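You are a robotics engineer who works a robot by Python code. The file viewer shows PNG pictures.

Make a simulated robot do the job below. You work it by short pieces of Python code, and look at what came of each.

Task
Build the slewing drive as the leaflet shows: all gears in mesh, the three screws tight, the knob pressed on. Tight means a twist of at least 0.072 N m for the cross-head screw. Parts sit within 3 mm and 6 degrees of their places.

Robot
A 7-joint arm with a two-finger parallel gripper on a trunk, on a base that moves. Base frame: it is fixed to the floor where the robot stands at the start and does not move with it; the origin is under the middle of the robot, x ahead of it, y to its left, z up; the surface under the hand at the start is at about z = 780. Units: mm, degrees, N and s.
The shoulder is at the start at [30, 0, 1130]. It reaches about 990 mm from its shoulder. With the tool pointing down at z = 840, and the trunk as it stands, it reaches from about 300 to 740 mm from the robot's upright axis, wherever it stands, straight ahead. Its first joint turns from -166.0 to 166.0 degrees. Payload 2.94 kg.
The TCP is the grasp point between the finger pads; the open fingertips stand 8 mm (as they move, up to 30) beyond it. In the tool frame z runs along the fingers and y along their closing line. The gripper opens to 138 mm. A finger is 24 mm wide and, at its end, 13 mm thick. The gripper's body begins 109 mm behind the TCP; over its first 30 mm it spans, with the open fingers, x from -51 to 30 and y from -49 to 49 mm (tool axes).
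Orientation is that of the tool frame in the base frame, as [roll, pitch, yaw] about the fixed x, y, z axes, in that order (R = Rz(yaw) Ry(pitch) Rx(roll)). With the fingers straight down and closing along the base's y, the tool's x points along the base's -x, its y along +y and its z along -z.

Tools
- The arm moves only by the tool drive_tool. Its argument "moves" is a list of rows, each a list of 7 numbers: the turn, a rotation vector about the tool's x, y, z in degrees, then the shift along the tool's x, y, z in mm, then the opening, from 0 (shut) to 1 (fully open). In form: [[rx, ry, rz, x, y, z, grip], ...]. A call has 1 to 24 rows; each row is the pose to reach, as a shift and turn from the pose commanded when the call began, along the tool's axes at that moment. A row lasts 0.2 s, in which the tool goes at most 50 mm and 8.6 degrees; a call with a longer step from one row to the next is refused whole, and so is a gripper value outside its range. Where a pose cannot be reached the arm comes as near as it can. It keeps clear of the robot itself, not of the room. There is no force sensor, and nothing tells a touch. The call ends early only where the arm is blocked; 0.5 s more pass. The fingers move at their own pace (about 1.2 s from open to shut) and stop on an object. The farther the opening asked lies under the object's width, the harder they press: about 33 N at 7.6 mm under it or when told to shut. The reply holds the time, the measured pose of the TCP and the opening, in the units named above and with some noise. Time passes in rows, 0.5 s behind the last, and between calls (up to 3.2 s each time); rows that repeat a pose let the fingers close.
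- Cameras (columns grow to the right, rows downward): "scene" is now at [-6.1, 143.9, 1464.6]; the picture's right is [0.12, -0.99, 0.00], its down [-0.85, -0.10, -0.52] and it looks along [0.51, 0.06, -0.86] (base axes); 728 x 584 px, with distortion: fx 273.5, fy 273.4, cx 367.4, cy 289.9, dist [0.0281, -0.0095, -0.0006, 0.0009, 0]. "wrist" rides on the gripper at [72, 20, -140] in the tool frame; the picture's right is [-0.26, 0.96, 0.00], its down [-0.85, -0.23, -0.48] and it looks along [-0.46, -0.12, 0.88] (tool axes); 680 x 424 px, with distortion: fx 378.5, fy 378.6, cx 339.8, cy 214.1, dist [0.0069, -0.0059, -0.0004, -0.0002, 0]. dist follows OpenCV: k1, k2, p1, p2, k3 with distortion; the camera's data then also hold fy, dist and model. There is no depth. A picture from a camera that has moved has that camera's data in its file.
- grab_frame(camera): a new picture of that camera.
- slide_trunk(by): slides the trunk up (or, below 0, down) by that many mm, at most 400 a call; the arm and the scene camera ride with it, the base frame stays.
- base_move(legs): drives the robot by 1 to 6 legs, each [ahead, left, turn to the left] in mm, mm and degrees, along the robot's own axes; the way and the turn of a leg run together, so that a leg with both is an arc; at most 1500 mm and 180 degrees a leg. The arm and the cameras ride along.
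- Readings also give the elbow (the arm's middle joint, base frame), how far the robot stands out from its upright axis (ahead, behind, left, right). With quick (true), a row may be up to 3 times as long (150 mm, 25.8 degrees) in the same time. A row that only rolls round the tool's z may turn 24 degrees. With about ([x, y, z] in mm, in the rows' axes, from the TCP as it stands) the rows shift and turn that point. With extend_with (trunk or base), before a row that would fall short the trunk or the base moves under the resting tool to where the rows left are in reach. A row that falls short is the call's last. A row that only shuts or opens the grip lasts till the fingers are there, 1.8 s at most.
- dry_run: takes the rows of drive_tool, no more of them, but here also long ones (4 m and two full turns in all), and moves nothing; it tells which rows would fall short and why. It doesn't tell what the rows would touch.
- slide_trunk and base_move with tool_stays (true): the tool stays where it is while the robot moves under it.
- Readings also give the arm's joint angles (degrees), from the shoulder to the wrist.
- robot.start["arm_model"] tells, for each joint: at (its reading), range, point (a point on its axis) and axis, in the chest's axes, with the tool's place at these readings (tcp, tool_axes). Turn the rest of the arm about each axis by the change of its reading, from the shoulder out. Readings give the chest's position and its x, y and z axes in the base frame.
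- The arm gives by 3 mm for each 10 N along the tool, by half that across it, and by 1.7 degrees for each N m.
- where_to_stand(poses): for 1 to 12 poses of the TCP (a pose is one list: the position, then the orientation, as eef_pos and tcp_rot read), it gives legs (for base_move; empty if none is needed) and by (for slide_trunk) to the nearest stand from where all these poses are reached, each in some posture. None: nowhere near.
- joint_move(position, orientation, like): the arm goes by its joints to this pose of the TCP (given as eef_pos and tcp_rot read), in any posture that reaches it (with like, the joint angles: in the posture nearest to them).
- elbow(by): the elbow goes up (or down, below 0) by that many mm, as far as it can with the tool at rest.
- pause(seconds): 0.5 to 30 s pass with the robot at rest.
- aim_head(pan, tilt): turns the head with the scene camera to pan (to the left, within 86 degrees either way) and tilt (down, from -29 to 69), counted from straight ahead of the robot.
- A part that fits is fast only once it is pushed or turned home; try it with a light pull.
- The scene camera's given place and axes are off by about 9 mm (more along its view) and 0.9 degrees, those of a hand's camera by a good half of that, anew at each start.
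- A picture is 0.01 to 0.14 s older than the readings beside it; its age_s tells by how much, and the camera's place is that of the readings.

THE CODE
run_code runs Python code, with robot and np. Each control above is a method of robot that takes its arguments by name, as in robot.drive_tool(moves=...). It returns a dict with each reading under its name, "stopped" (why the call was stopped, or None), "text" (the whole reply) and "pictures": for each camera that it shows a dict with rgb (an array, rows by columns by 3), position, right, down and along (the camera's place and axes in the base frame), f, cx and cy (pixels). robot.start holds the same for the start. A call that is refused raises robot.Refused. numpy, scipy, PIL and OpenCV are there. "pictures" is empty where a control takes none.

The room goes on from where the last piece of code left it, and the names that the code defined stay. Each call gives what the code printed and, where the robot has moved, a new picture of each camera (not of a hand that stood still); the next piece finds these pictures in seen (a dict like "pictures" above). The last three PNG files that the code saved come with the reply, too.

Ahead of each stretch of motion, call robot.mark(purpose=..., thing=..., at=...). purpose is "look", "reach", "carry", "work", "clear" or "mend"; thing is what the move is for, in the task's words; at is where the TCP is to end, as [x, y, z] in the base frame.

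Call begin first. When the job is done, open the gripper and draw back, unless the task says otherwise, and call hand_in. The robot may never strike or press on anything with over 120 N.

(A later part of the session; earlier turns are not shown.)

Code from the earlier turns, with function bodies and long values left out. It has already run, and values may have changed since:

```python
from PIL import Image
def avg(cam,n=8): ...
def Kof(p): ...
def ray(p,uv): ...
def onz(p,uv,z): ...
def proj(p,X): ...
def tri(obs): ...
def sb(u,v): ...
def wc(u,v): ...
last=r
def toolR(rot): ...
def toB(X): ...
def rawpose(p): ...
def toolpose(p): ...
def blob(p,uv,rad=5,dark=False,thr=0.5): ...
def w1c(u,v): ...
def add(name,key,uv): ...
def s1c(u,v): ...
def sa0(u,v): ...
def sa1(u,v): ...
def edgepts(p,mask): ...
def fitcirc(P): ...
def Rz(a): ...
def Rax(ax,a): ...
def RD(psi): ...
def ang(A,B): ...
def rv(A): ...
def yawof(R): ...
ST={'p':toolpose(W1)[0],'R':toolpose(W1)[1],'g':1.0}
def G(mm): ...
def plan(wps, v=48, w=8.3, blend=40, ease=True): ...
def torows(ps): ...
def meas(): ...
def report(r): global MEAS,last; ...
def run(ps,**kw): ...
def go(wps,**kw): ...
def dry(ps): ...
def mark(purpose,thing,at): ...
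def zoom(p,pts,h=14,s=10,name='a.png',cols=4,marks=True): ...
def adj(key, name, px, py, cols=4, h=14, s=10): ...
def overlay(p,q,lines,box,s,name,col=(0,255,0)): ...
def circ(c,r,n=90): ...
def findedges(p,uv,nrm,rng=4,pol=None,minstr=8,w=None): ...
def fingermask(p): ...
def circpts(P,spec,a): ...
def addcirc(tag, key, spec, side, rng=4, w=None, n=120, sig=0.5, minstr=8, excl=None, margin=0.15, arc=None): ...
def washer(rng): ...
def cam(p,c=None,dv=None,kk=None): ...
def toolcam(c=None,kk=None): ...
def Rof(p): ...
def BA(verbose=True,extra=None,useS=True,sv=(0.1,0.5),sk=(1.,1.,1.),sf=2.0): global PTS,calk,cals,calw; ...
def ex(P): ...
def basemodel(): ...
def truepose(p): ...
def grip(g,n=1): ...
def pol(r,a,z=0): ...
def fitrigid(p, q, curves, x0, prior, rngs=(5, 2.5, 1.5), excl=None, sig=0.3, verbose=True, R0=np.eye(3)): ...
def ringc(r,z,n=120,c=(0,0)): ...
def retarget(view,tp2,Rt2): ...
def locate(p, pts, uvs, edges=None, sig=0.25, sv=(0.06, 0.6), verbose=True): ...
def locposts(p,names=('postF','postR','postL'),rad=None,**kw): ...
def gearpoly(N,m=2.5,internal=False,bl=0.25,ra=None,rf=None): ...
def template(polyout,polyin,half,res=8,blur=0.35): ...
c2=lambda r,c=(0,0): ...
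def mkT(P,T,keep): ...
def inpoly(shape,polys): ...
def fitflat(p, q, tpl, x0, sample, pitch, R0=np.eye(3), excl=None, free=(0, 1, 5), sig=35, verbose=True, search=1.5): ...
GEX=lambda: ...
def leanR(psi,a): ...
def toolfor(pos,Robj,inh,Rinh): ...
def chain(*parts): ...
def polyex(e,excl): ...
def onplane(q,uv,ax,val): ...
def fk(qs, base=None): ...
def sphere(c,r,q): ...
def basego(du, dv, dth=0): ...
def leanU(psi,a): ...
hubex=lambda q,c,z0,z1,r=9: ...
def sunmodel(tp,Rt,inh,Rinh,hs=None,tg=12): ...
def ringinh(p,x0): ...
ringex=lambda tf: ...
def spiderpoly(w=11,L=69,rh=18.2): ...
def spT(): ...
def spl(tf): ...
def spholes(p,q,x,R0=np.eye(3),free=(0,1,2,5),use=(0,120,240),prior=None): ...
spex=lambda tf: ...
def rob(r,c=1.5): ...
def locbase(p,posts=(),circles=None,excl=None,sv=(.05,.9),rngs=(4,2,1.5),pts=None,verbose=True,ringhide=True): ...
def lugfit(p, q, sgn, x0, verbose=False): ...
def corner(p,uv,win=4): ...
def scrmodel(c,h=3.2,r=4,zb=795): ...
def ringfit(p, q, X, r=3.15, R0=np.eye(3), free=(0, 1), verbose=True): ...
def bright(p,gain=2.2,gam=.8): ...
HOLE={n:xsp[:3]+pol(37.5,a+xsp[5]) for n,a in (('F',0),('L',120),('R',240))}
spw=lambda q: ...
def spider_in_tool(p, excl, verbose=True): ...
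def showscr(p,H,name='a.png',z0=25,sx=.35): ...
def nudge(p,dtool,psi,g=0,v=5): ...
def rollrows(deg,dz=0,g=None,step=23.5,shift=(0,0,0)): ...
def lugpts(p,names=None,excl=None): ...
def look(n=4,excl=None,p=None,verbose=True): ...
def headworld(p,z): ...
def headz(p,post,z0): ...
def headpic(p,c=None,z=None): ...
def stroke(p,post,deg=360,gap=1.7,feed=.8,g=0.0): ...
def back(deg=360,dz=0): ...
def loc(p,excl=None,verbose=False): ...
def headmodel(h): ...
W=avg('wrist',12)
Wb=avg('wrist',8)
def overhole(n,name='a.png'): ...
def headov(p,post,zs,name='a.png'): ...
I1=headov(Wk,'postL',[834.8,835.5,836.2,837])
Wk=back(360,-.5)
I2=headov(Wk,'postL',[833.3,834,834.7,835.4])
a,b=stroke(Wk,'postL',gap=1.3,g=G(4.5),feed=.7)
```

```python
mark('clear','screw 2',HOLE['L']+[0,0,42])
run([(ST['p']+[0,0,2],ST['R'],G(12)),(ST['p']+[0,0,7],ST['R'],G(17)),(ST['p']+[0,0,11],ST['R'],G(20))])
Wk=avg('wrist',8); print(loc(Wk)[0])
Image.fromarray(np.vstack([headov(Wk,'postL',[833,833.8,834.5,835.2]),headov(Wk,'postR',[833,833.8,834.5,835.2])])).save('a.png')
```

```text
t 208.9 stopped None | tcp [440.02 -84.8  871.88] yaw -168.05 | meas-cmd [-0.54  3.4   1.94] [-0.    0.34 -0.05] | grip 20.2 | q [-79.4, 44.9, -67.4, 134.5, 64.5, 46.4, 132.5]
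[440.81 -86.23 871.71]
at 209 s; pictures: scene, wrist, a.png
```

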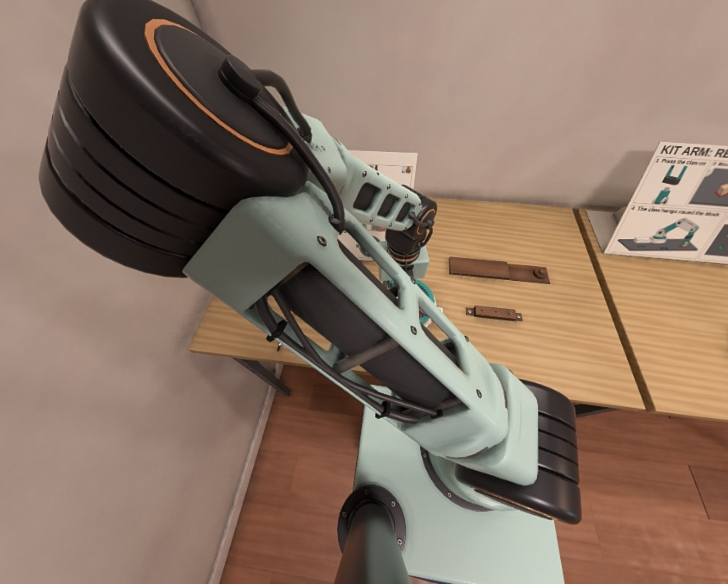

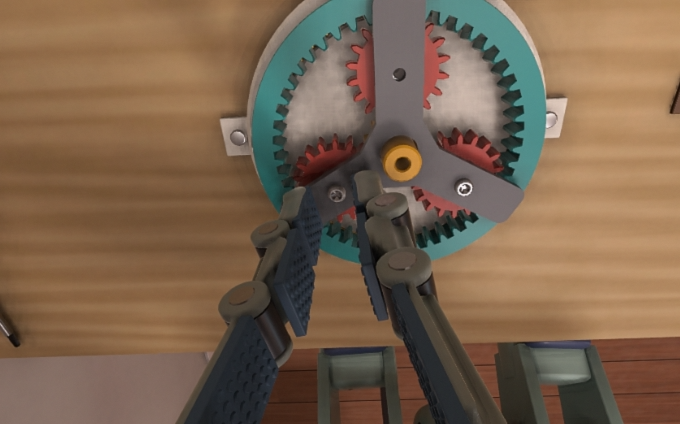

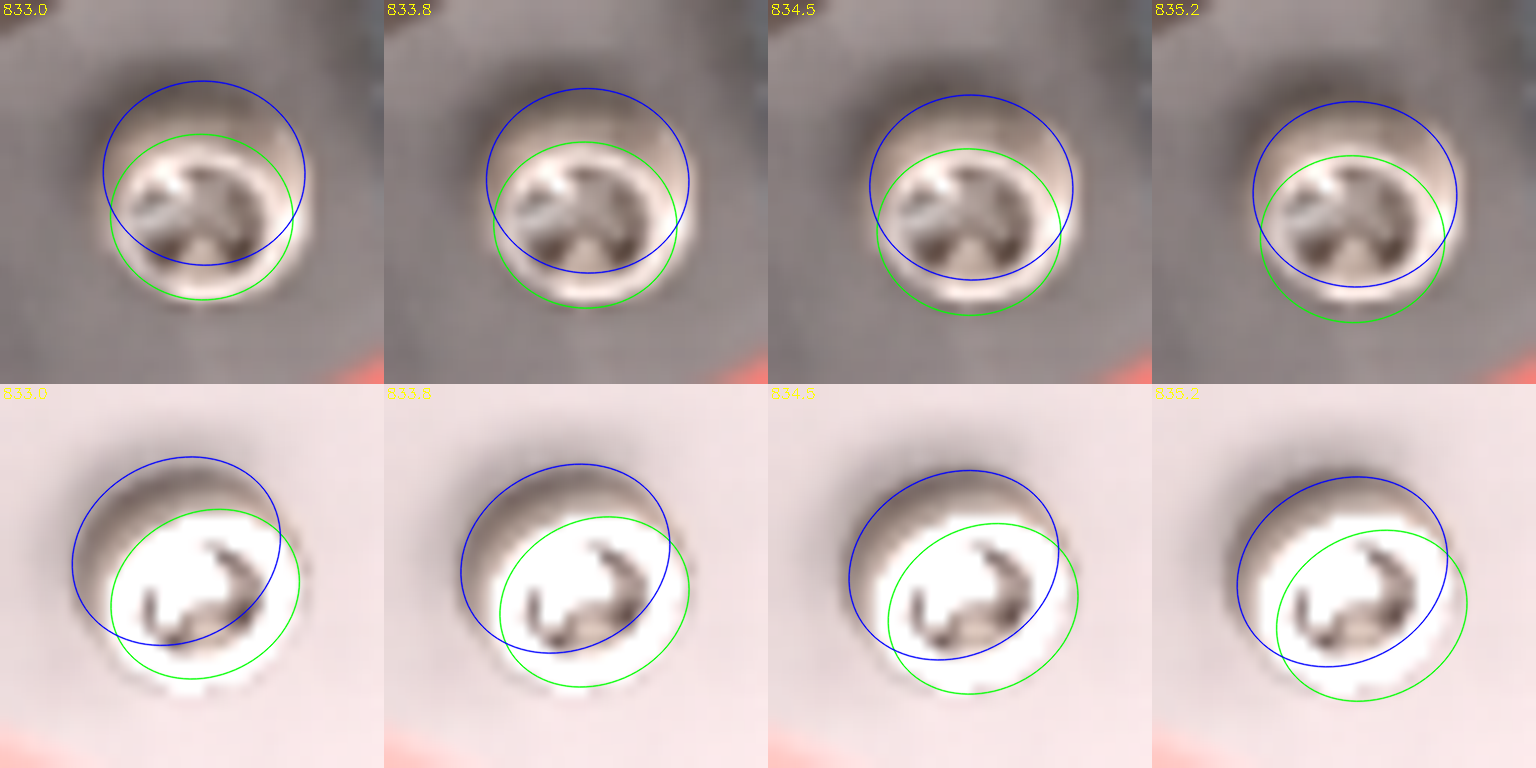

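```python
X3=ringfit(Wb,cam(Wb),[468.4,-394.6,802.7],r=3.4)
mark('reach','screw 3',[468.4,-394.7,827.7])
T=np.array([469.8,-396.6,840.])
ps=plan([([444,-100,900],RD(-155),G(19)),([455,-220,905],RD(-90),G(18)),([468,-370,885],RD(-15),G(17)),(T,RD(0),G(17),20)],v=45,w=16)
print(len(ps)); run(ps,quick=True)
Wk=avg('wrist',6); tp,Rt=toolpose(Wk)
X=ringfit(Wk,cam(Wk),[468.4,-394.6,802.7],r=3.4); print('in tool',Rt.T@(X-tp))
overlay(bright(Wk),cam(Wk),[circ(X,3.4),circ(X-[0,0,4.5],4.4)],(290,150,390,230),10,'a.png');
```

```text
head [ 468.44 -394.16  802.7 ] score 6.4
14
t 212.2 stopped None | tcp [ 468.01 -394.17  840.72] yaw -0.20 | meas-cmd [-1.79  2.43  0.72] [ 0.46  0.1  -0.2 ] | grip 17.1 | q [5.3, 33.8, -26.0, 124.9, 31.9, 28.0, -56.3]
head [ 468.8  -394.08  802.7 ] score 4.1
in tool [-0.86 -0.21 38.02]
at 212 s; pictures: scene, wrist, a.png
```

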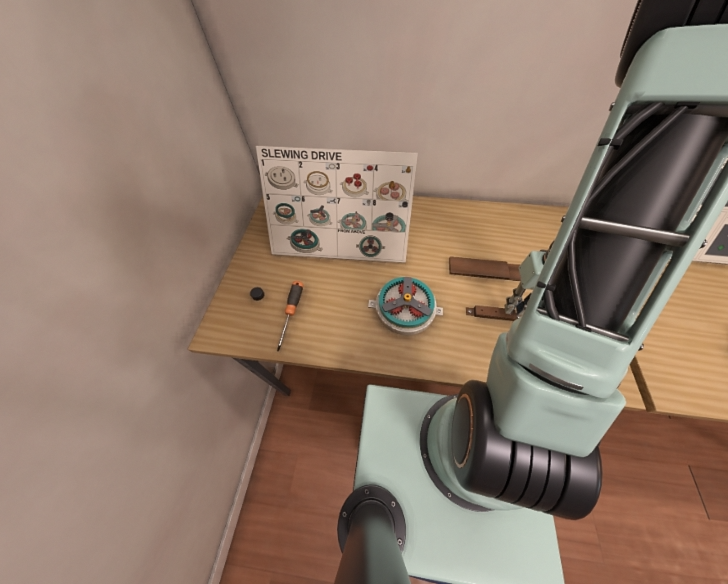

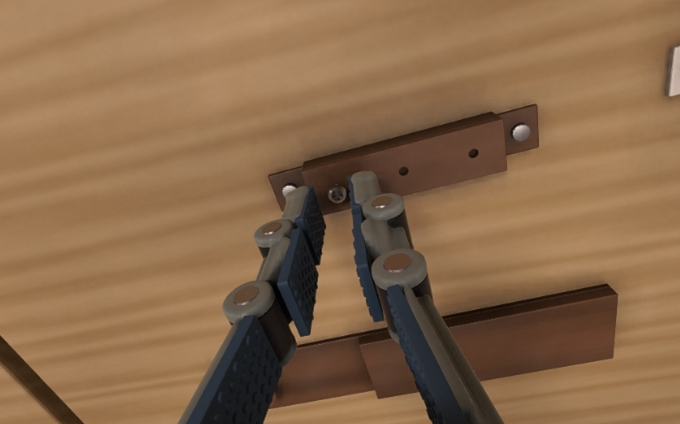

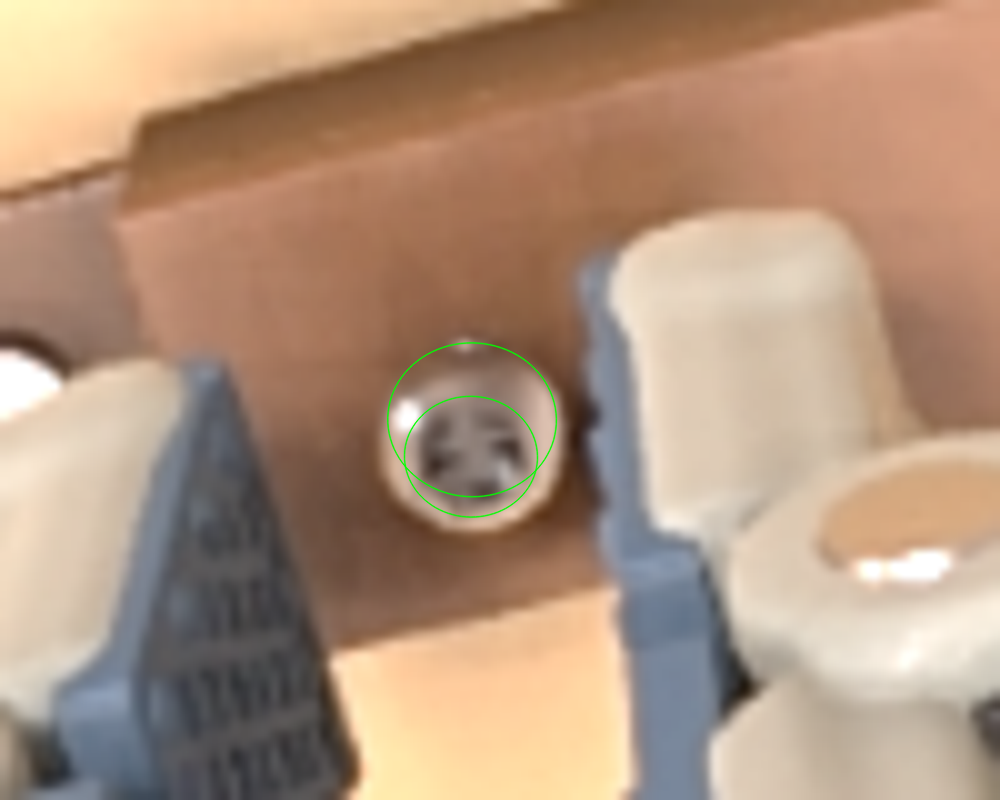

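```python
p0,R0=ST['p'].copy(),ST['R'].copy()
go([(p0+R0@np.array([-.9,-.1,12.7]),R0,G(17),6)])
Wk=avg('wrist',6); tp,Rt=toolpose(Wk)
X=ringfit(Wk,toolcam(),[0,0,25],r=3.4)
Image.fromarray(np.hstack([headpic(W),headpic(Wk)])).save('a.png')
print(tri([(cam(W),[0,0])])[0] if False else '')
for p in (W,Wk):
    q=toolcam(); tp,Rt=toolpose(p)
    for n in ('holdL','holdR'):
        uv=blob(p,proj(cam(p),PTS[n]),7,False,.5); print(n,uv,onz(cam(p),uv,PTS[n][2])-tp)
```

```text
t 213.1 stopped None | tcp [ 468.76 -392.68  828.57] yaw -0.13 | meas-cmd [-1.94  4.02  1.27] [ 0.55  0.19 -0.12] | grip 17.1 | q [6.7, 35.8, -24.3, 124.4, 33.2, 26.5, -57.3]
head [ 0.13 -0.08 25.  ] score 4.4

holdL [457.05 152.36] [ -0.92  64.57 -50.34]
holdR [223.29 211.39] [ -0.79 -65.9  -50.32]
holdL [529.2  133.07] [ -0.63 101.52 -51.19]
holdR [282.82 195.09] [ -1.41 -30.12 -51.17]
at 213 s; pictures: scene, wrist, a.png
```

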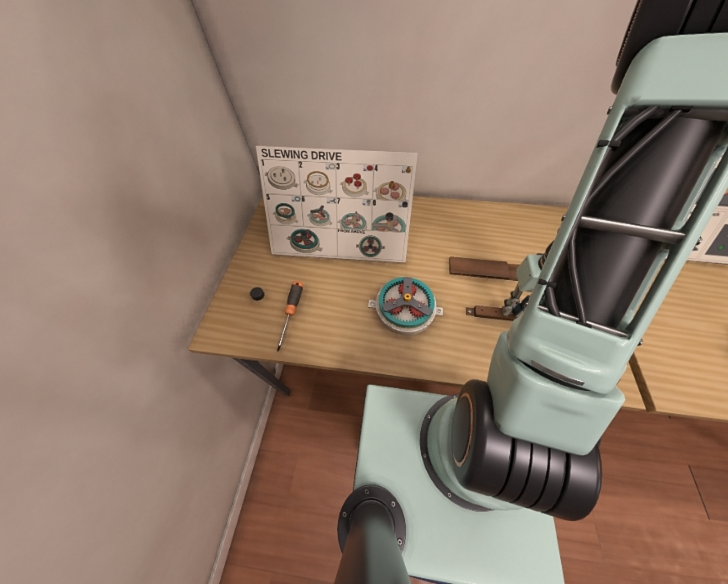

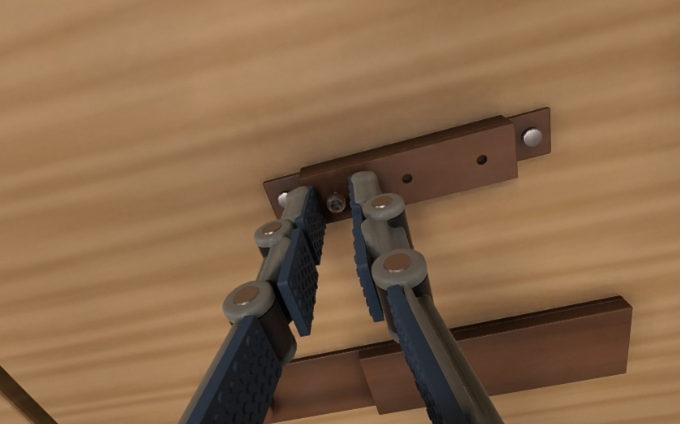

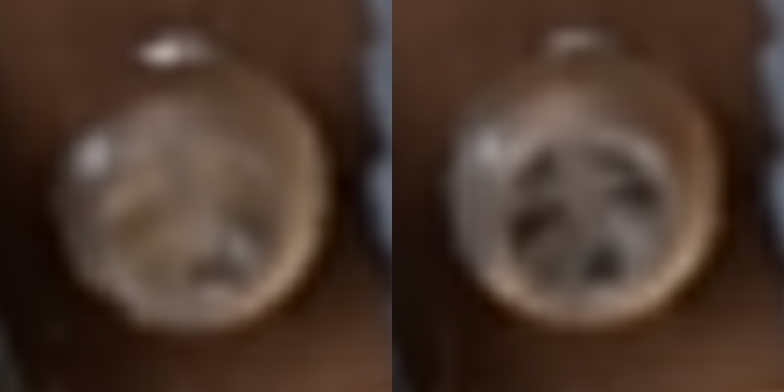

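```python
grip(0.0)
mark('carry','screw 3',HOLE['F']+[0,0,33])
go([(ST['p']+[0,0,22],ST['R'],0.0,6)])
Wc=avg('wrist',8)
X=ringfit(Wc,toolcam(),[0.3,0,25],r=3.4)
showscr(Wc,np.array([0,0,47.]),'a.png')
```

```text
t 213.9 stopped None | tcp [ 468.86 -392.7   828.82] yaw -0.13 | meas-cmd [-1.84  4.    1.52] [ 0.54  0.16 -0.12] | grip 8.8 | q [6.7, 35.8, -24.3, 124.4, 33.2, 26.5, -57.3]
t 215.2 stopped None | tcp [ 468.69 -394.04  849.96] yaw -0.09 | meas-cmd [-2.01  2.66  0.66] [ 0.49  0.14 -0.09] | grip 8.8 | q [3.3, 33.2, -28.3, 124.7, 32.1, 29.7, -56.4]
head [-0.95  0.41 25.  ] score 1.6
at 215 s; pictures: scene, wrist, a.png
```

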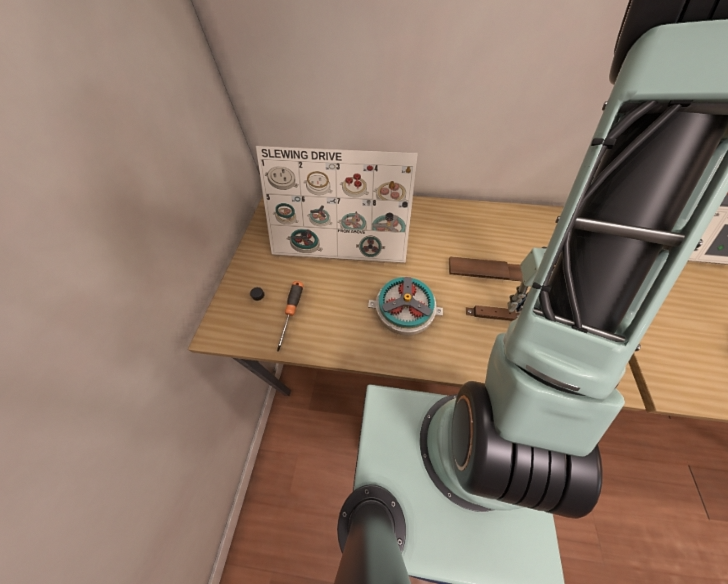

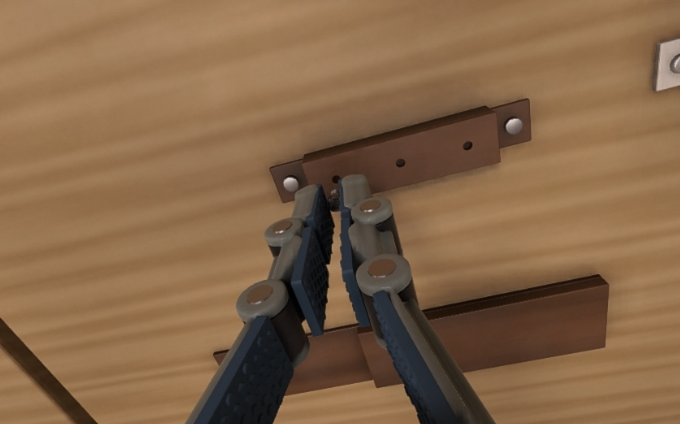

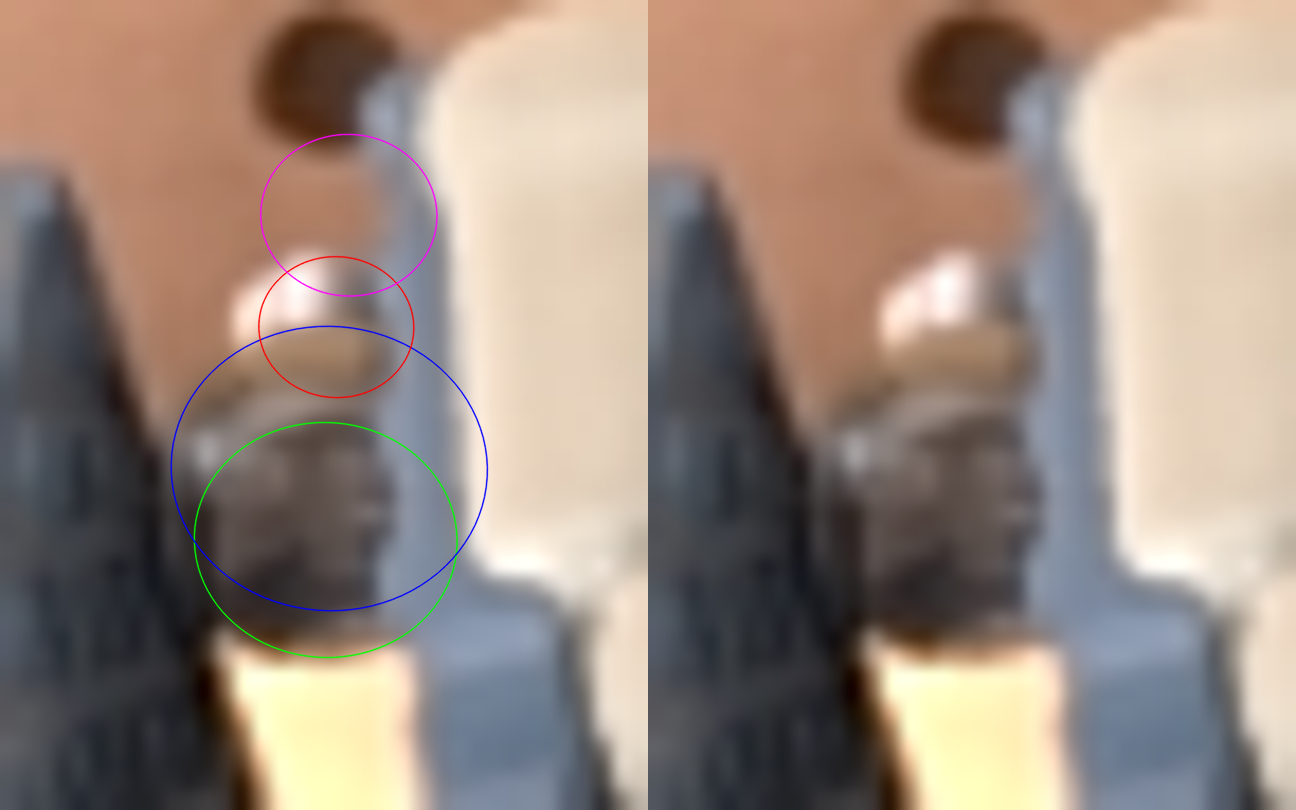

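```python
T=HOLE['F']+[0,0,45]-np.array([-.5,2.3,1.7])
ps=plan([([472,-365,888],RD(25),0.),([485,-250,903],RD(100),0.),([495,-134,897],RD(178),0.),(T,RD(192),0.,12)],v=40,w=14)
run(ps,quick=True)
Wk,H=overhole('F')
```

```text
t 218.8 stopped None | tcp [ 496.21 -117.36  874.46] yaw -168.03 | meas-cmd [-0.26  2.96  1.86] [ 0.13  0.19 -0.03] | grip 8.8 | q [1.6, 26.8, 18.3, 126.2, -16.4, 29.3, -162.9]
hole in tool [ 0.06  0.09 44.58] tilt [-0.  0. -1.] dv [-0.01  0.02 -0.03 -0.15 -0.67 -0.57]
at 219 s; pictures: scene, wrist, a.png
```

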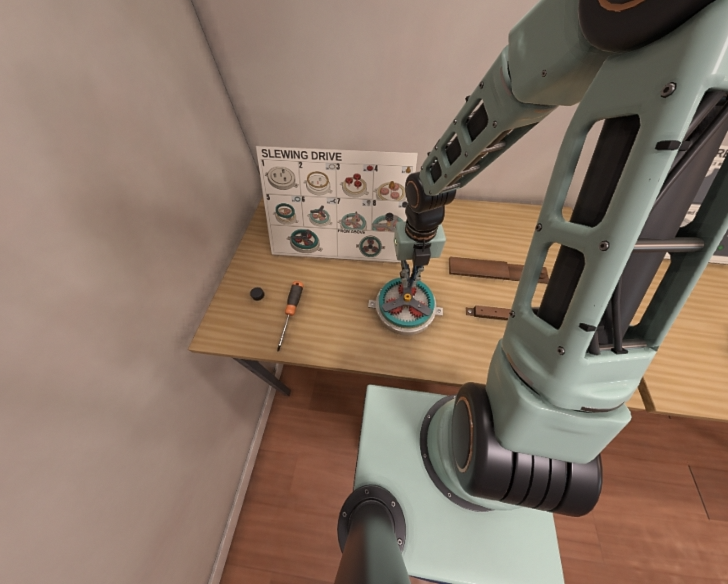

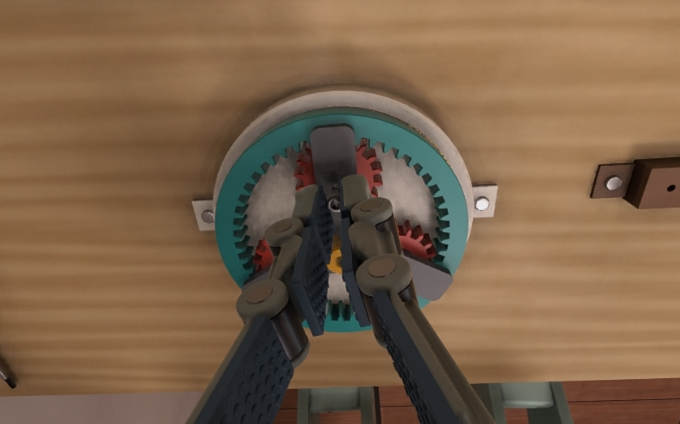

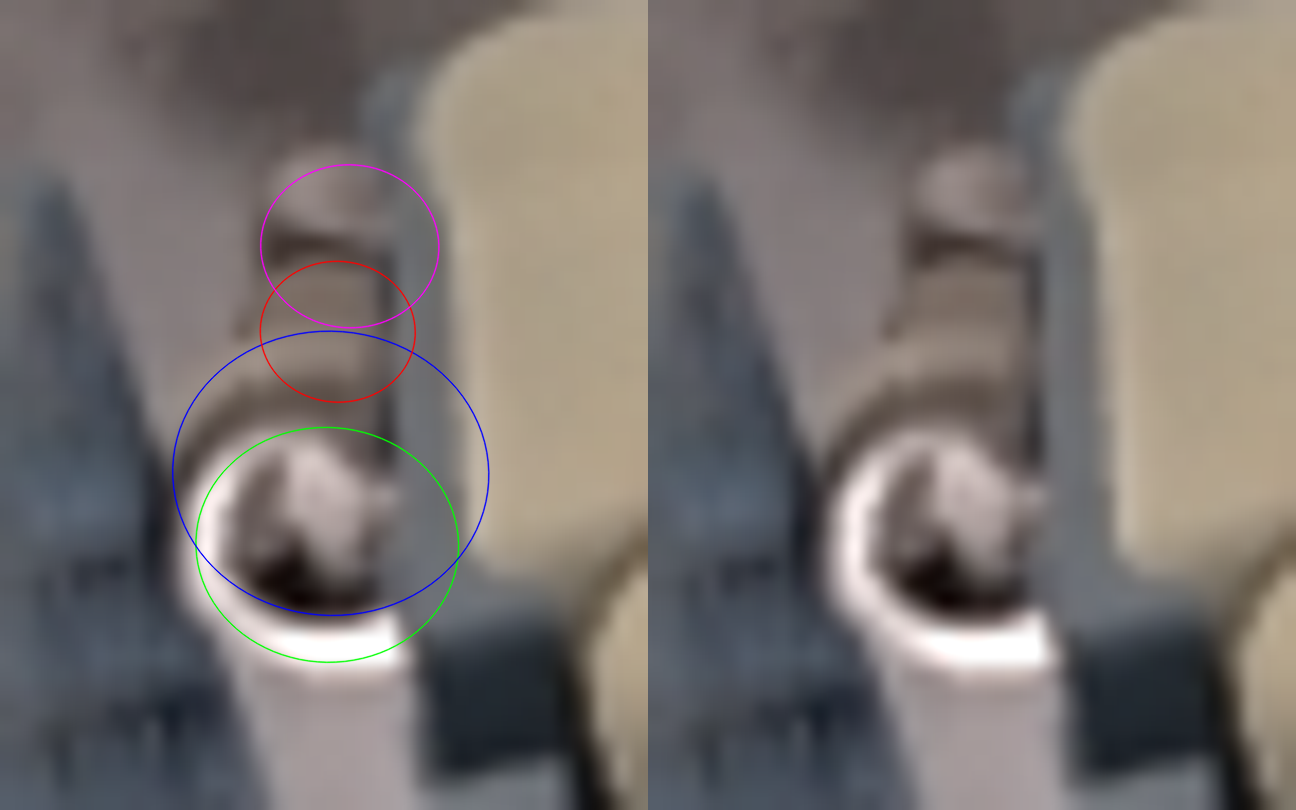

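```python
nudge(Wk,[0.1,0.0,H[2]-39.8],None)
Wk,H=overhole('F')
```

```text
t 219.2 stopped None | tcp [ 496.18 -117.63  868.57] yaw -168.08 | meas-cmd [-0.37  2.66  0.75] [ 0.08  0.2  -0.08] | grip 8.8 | q [3.5, 27.7, 20.5, 126.2, -19.1, 29.1, -160.5]
hole in tool [-0.28  0.09 40.21] tilt [-0.  0. -1.] dv [ 0.02  0.02 -0.02  0.2  -0.31  0.94]
at 219 s; pictures: scene, wrist, a.png
```

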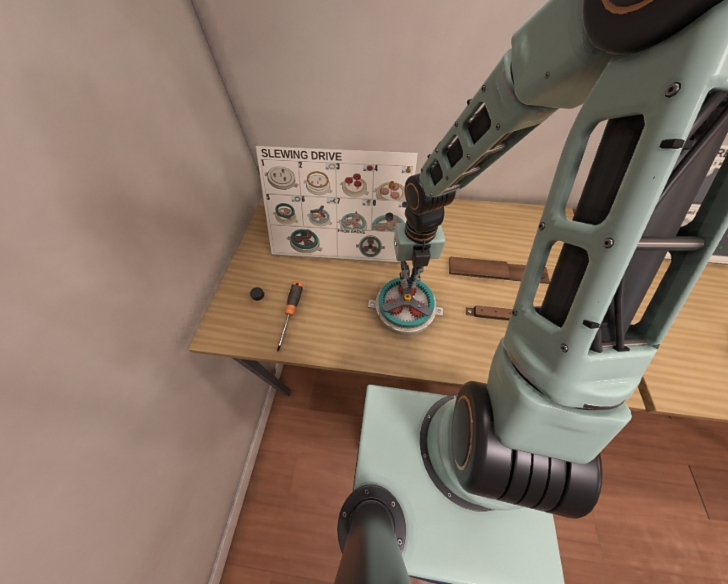

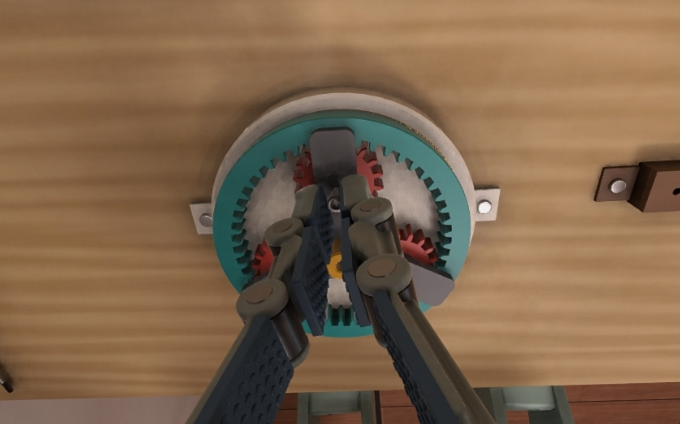

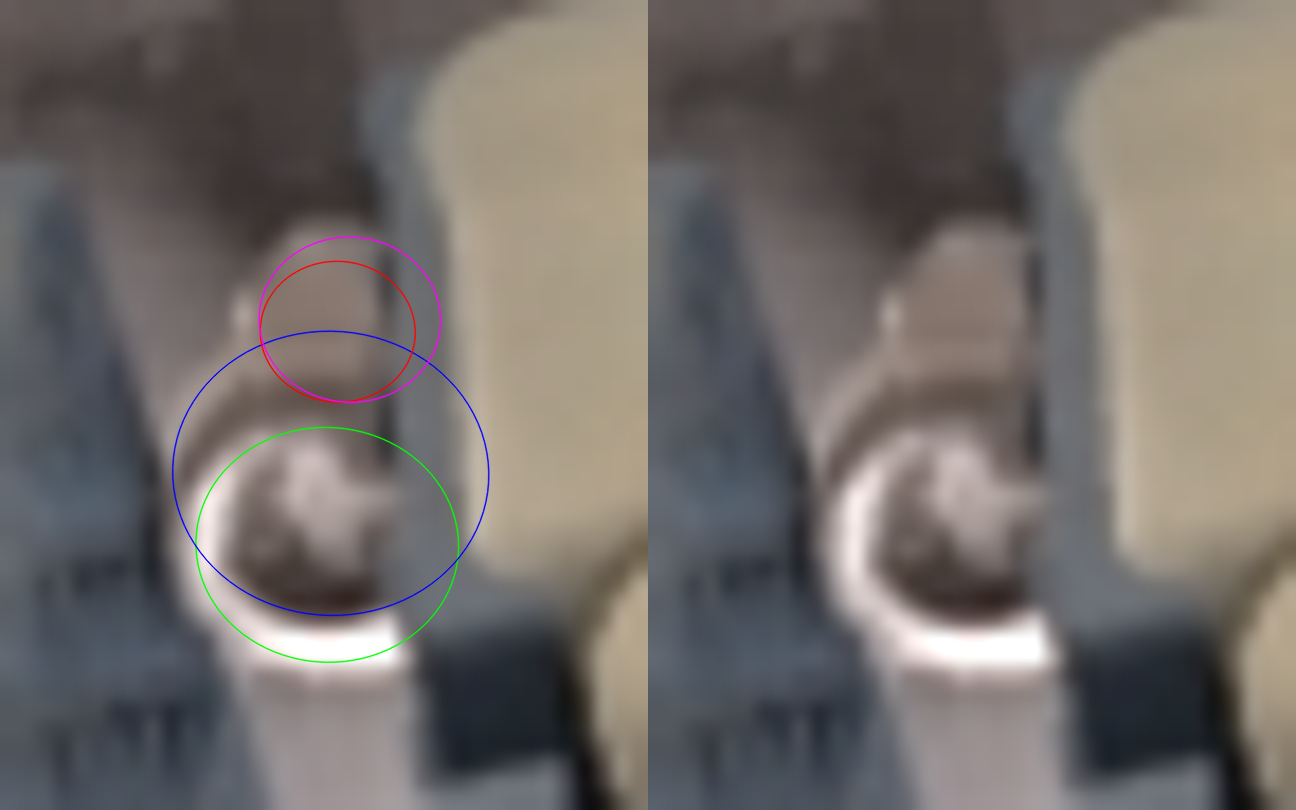

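```python
p0,R0=ST['p'].copy(),ST['R'].copy()
run([(p0+R0@np.array([-.1,0,z]),R0,0.) for z in (1.0,2.8,4.8,6.7,8.1)])
Wk,H=overhole('F')
```

```text
t 220.3 stopped None | tcp [ 495.05 -118.92  862.42] yaw -168.16 | meas-cmd [-1.4   1.39  2.71] [-0.06  0.25 -0.16] | grip 8.8 | q [5.8, 29.4, 23.2, 126.2, -23.7, 28.6, -156.2]
hole in tool [ 0.07 -0.42 33.04] tilt [-0. -0. -1.] dv [ 0.03  0.02  0.01  1.09  0.5  -0.08]
at 220 s; pictures: scene, wrist, a.png
```

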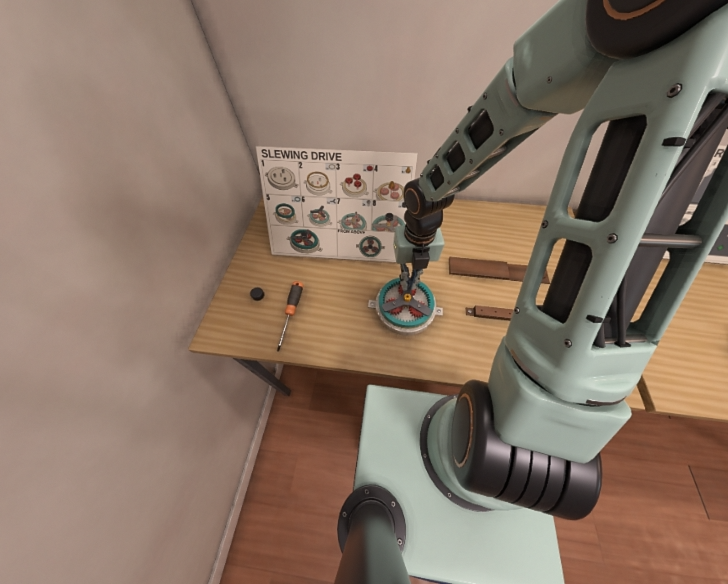

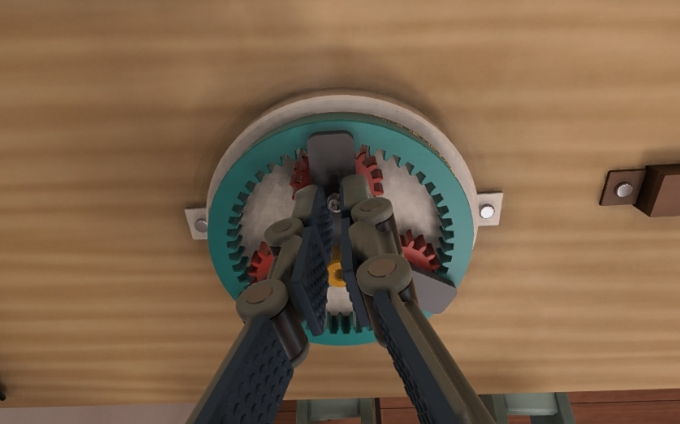

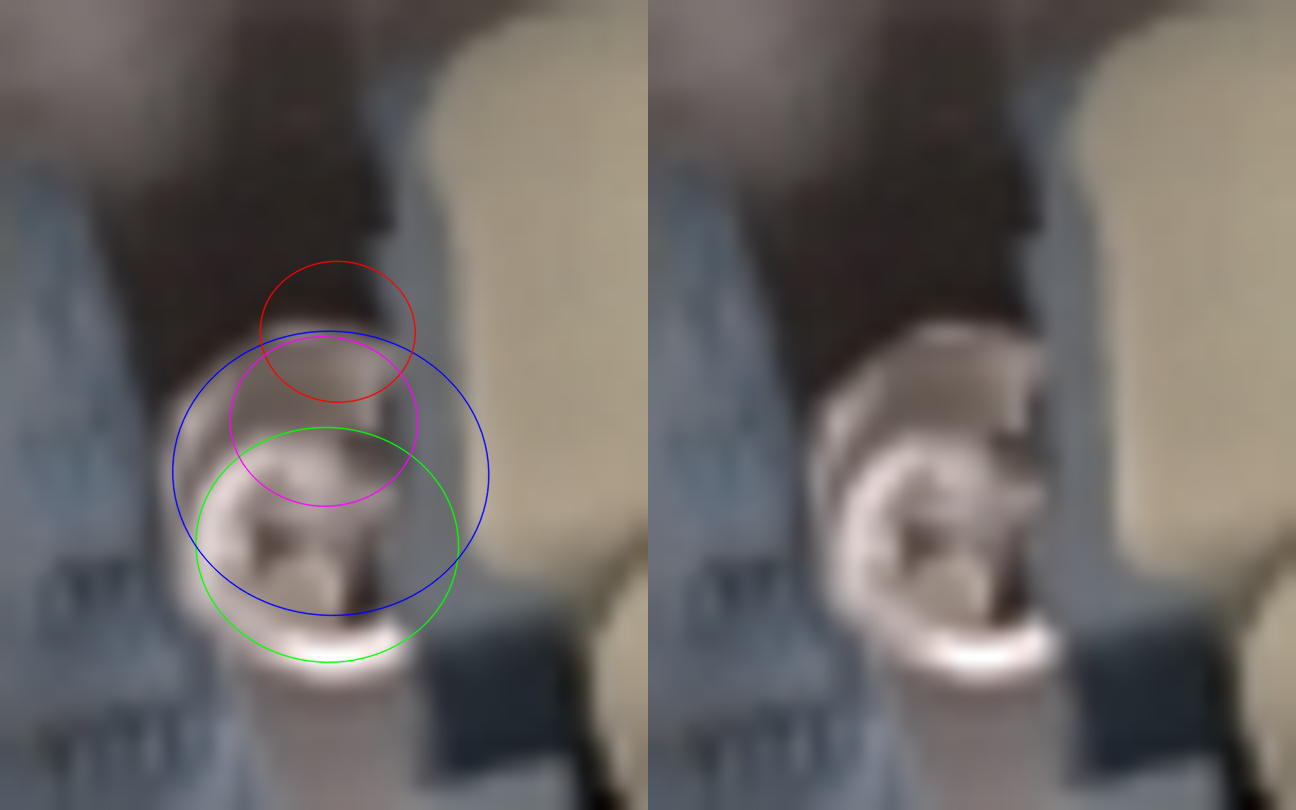

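```python
mark('work','screw 3',HOLE['F']+[0,0,32])
run(rollrows(360,1.0))
Wk,H=overhole('F')
if H[2]<32.6 and not last['stopped']:
    Wk=back(360,-.5); print(truepose(Wk)[0]); Image.fromarray(headov(Wk,'postF',[835.6,836.3,837,837.7])).save('b.png')
```

```text
t 224.1 stopped None | tcp [ 495.95 -118.93  861.96] yaw -168.24 | meas-cmd [-0.5   1.38  3.25] [ 0.19  0.19 -0.24] | grip 8.8 | q [-64.4, 46.2, -60.5, 126.4, 61.3, 46.2, 130.0]
hole in tool [ 0.06 -0.34 32.43] tilt [-0.  0. -1.] dv [ 0.03  0.02 -0.03  0.14  0.44 -0.24]
t 228.4 stopped None | tcp [ 494.86 -118.5   861.66] yaw -167.99 | meas-cmd [-1.59  1.81  2.44] [0.27 0.1  0.01] | grip 15.2 | q [6.6, 29.6, 23.9, 126.4, -24.1, 28.3, -156.4]
[ 496.16 -118.23  861.12]
at 228 s; pictures: scene, wrist, a.png, b.png
```

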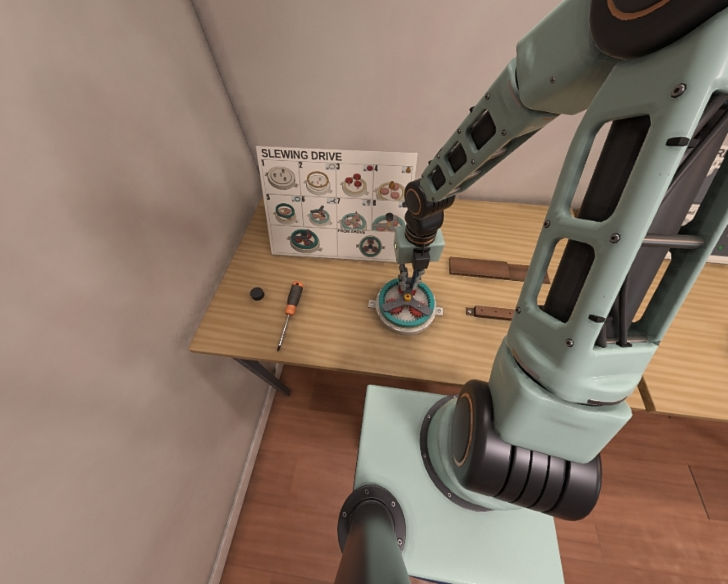

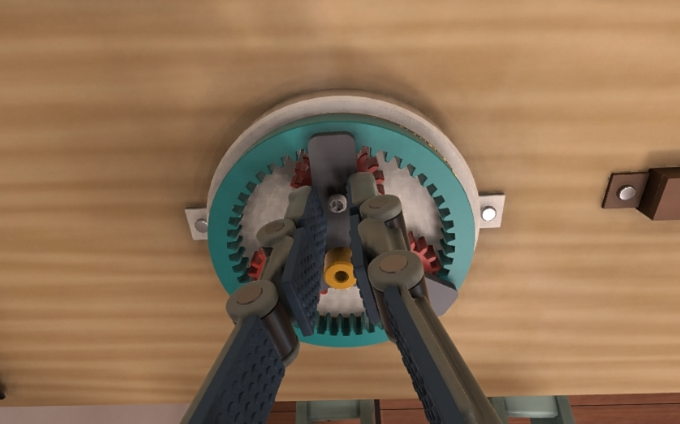

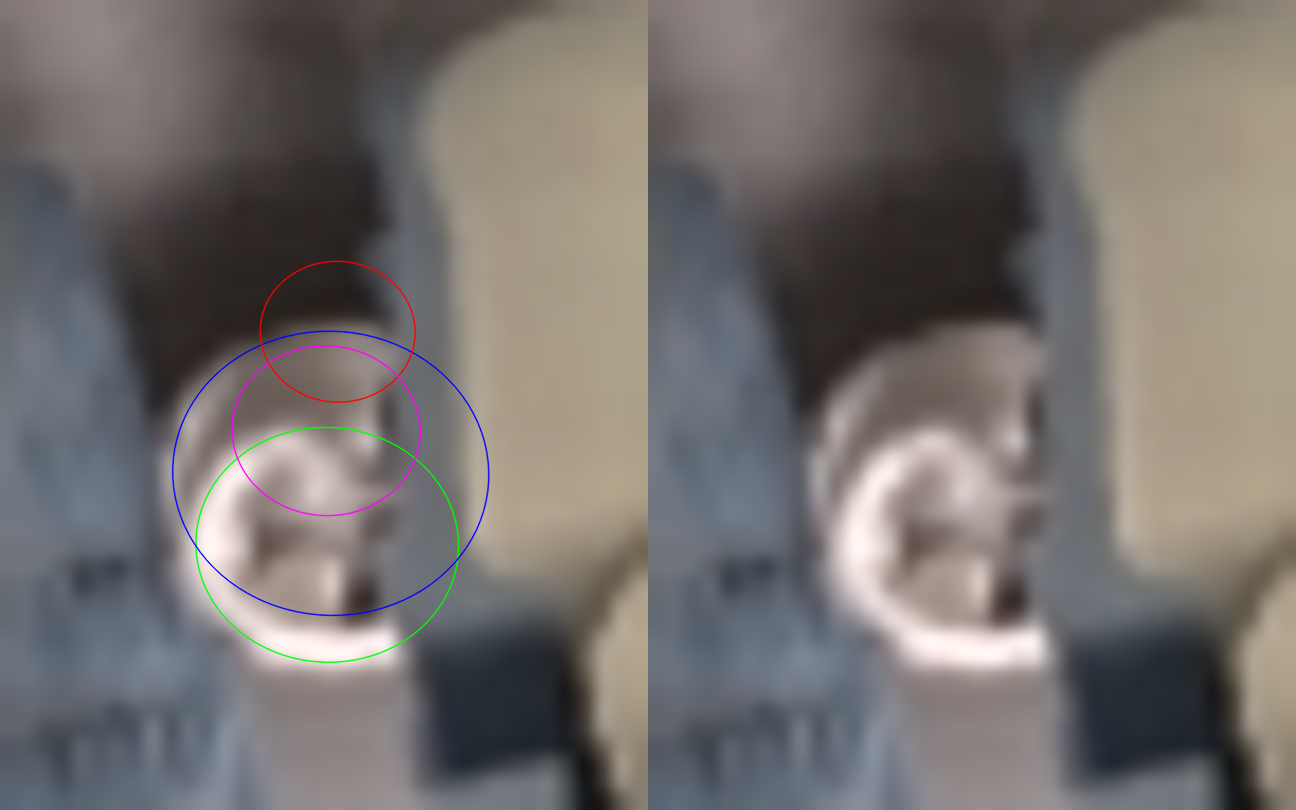

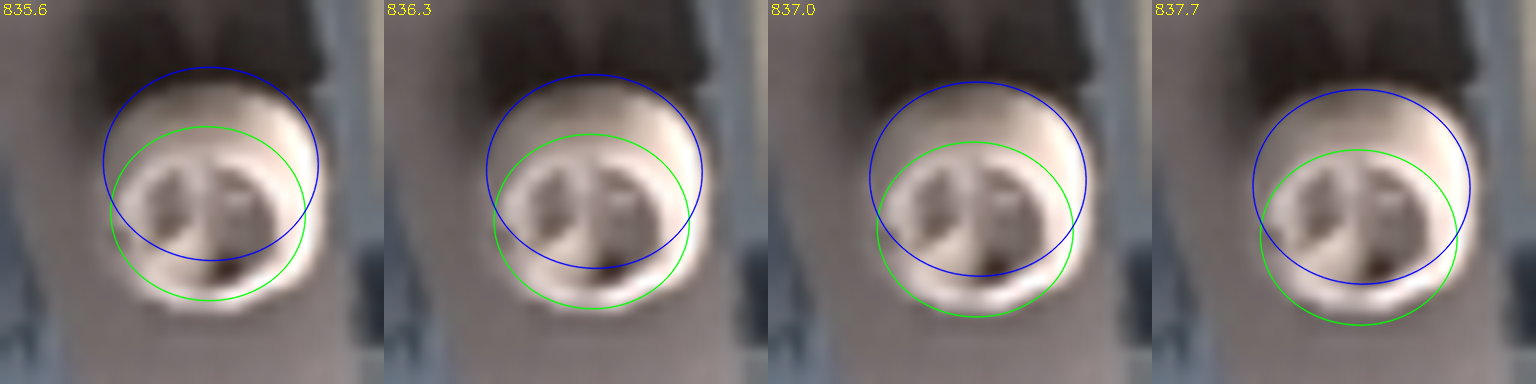

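```python
II=[]
for k,gap in enumerate((2.2,2.0,1.7)):
    a,b=stroke(Wk,'postF',gap=gap); print(loc(a)[0],loc(b)[0])
    if last['grip_width']<7.5 or last['stopped']: break
    Wk=back(360,-.6); print(truepose(Wk)[0]); z=836.1-.8*k; II.append(headov(Wk,'postF',[z-1.4,z-.7,z,z+.7]))
Image.fromarray(np.vstack(II)).save('a.png')
```

```text
t 229.5 stopped None | tcp [ 495.23 -117.64  861.04] yaw -167.90 | meas-cmd [-1.3   2.93  1.44] [0.13 0.23 0.09] | grip 8.8 | q [6.1, 29.5, 23.5, 126.4, -24.5, 28.4, -155.8]
t 233.4 stopped None | tcp [ 495.24 -117.21  860.74] yaw -168.25 | meas-cmd [-1.28  3.38  1.94] [ 0.2   0.38 -0.25] | grip 8.8 | q [-64.5, 46.4, -60.3, 126.2, 61.0, 46.0, 130.4]
[ 496.29 -118.34  860.94] [ 496.39 -118.36  860.4 ]
t 237.7 stopped None | tcp [ 496.56 -116.95  859.71] yaw -167.73 | meas-cmd [0.03 3.63 0.32] [0.15 0.06 0.27] | grip 14.8 | q [5.6, 29.4, 23.1, 126.3, -24.0, 28.5, -156.4]
[ 496.77 -118.13  861.08]
t 238.7 stopped None | tcp [ 496.03 -119.17  860.72] yaw -167.88 | meas-cmd [0.04 1.77 1.11] [-0.04  0.11  0.12] | grip 8.9 | q [5.6, 29.3, 23.0, 126.5, -24.0, 28.3, -156.2]
t 242.5 stopped None | tcp [ 494.56 -118.78  860.95] yaw -168.26 | meas-cmd [-1.43  2.17  2.14] [ 0.09  0.35 -0.26] | grip 8.9 | q [-64.6, 46.8, -60.7, 126.2, 61.5, 46.5, 130.0]
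[ 495.84 -118.42  860.93] [ 495.96 -118.56  860.32]
t 246.8 stopped None | tcp [ 495.06 -118.44  861.28] yaw -167.60 | meas-cmd [-0.94  2.51  1.87] [-0.16  0.39  0.4 ] | grip 14.7 | q [5.2, 29.4, 22.7, 126.1, -23.5, 28.8, -156.8]
[ 496.13 -117.84  861.41]
t 248.0 stopped None | tcp [ 494.65 -118.45  860.4 ] yaw -168.08 | meas-cmd [-1.45  3.16  1.4 ] [ 0.22  0.3  -0.08] | grip 8.8 | q [5.8, 29.3, 22.8, 126.7, -23.3, 27.6, -157.0]
t 251.8 stopped None | tcp [ 495.5  -118.57  859.69] yaw -168.21 | meas-cmd [-0.6   3.03  1.49] [ 0.35  0.52 -0.21] | grip 8.8 | q [-64.5, 46.7, -60.7, 126.6, 62.6, 46.3, 128.8]
[ 495.71 -118.71  860.23] [ 495.89 -118.84  859.66]
t 256.3 stopped None | tcp [ 495.75 -118.92  859.94] yaw -167.76 | meas-cmd [-0.34  2.68  1.14] [0.29 0.02 0.24] | grip 14.8 | q [6.1, 29.3, 23.0, 126.9, -23.9, 27.3, -156.8]
[ 496.06 -119.3   860.26]
at 256 s; pictures: scene, wrist, a.png
```

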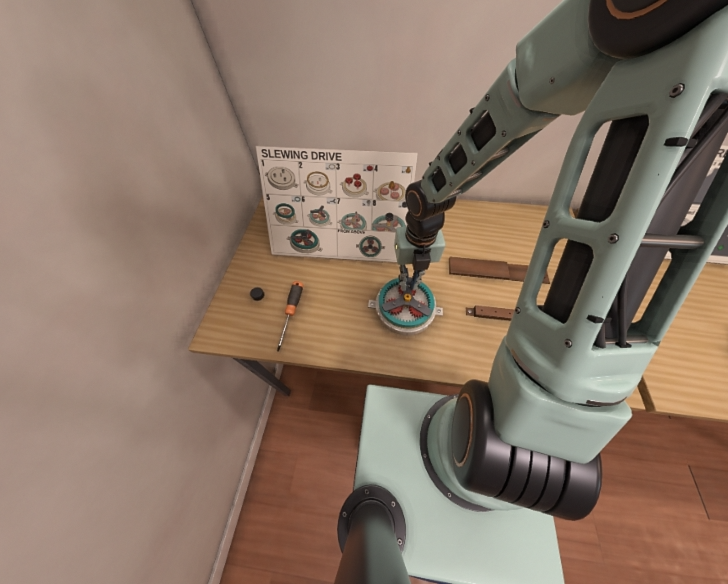

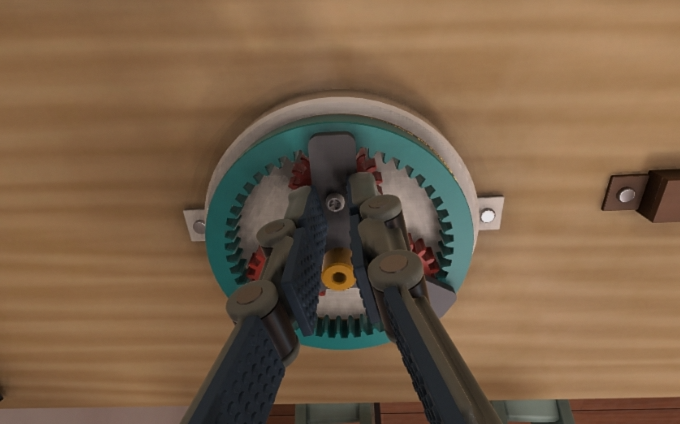

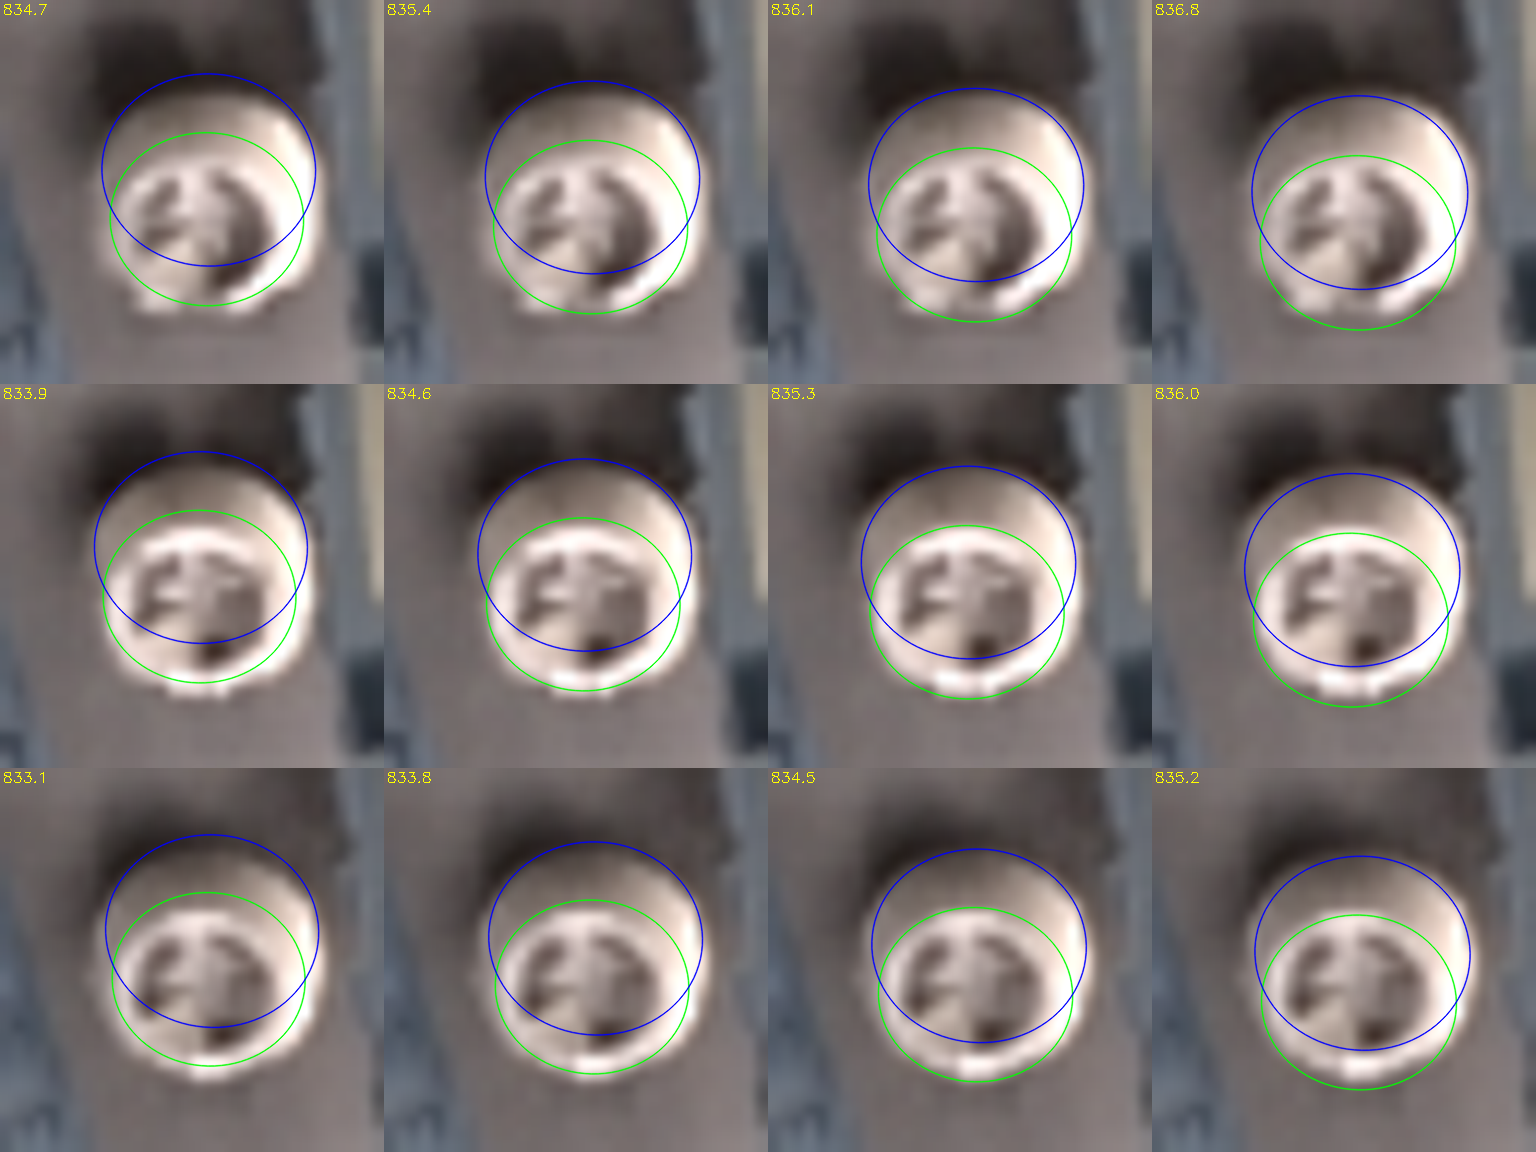

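```python
a,b=stroke(Wk,'postF',gap=.9,g=G(4.5),feed=.7,deg=350); print(loc(a)[0],loc(b)[0])
Image.fromarray(np.hstack([headpic(a),headpic(b)])).save('a.png')
```

```text
t 257.9 stopped None | tcp [ 495.97 -117.02  860.97] yaw -167.98 | meas-cmd [-0.3   3.79  2.23] [-0.05  0.34  0.01] | grip 8.8 | q [5.2, 29.7, 22.7, 126.1, -23.9, 28.7, -156.1]
t 261.5 stopped None | tcp [ 495.96 -118.3   859.27] yaw -158.04 | meas-cmd [-0.31  2.51  1.23] [ 0.45  0.11 -0.04] | grip 8.8 | q [-63.6, 45.6, -59.2, 126.5, 60.9, 44.9, 120.0]
[ 496.13 -118.31  860.5 ] [ 496.24 -118.64  859.78]
at 261 s; pictures: scene, wrist, a.png
```

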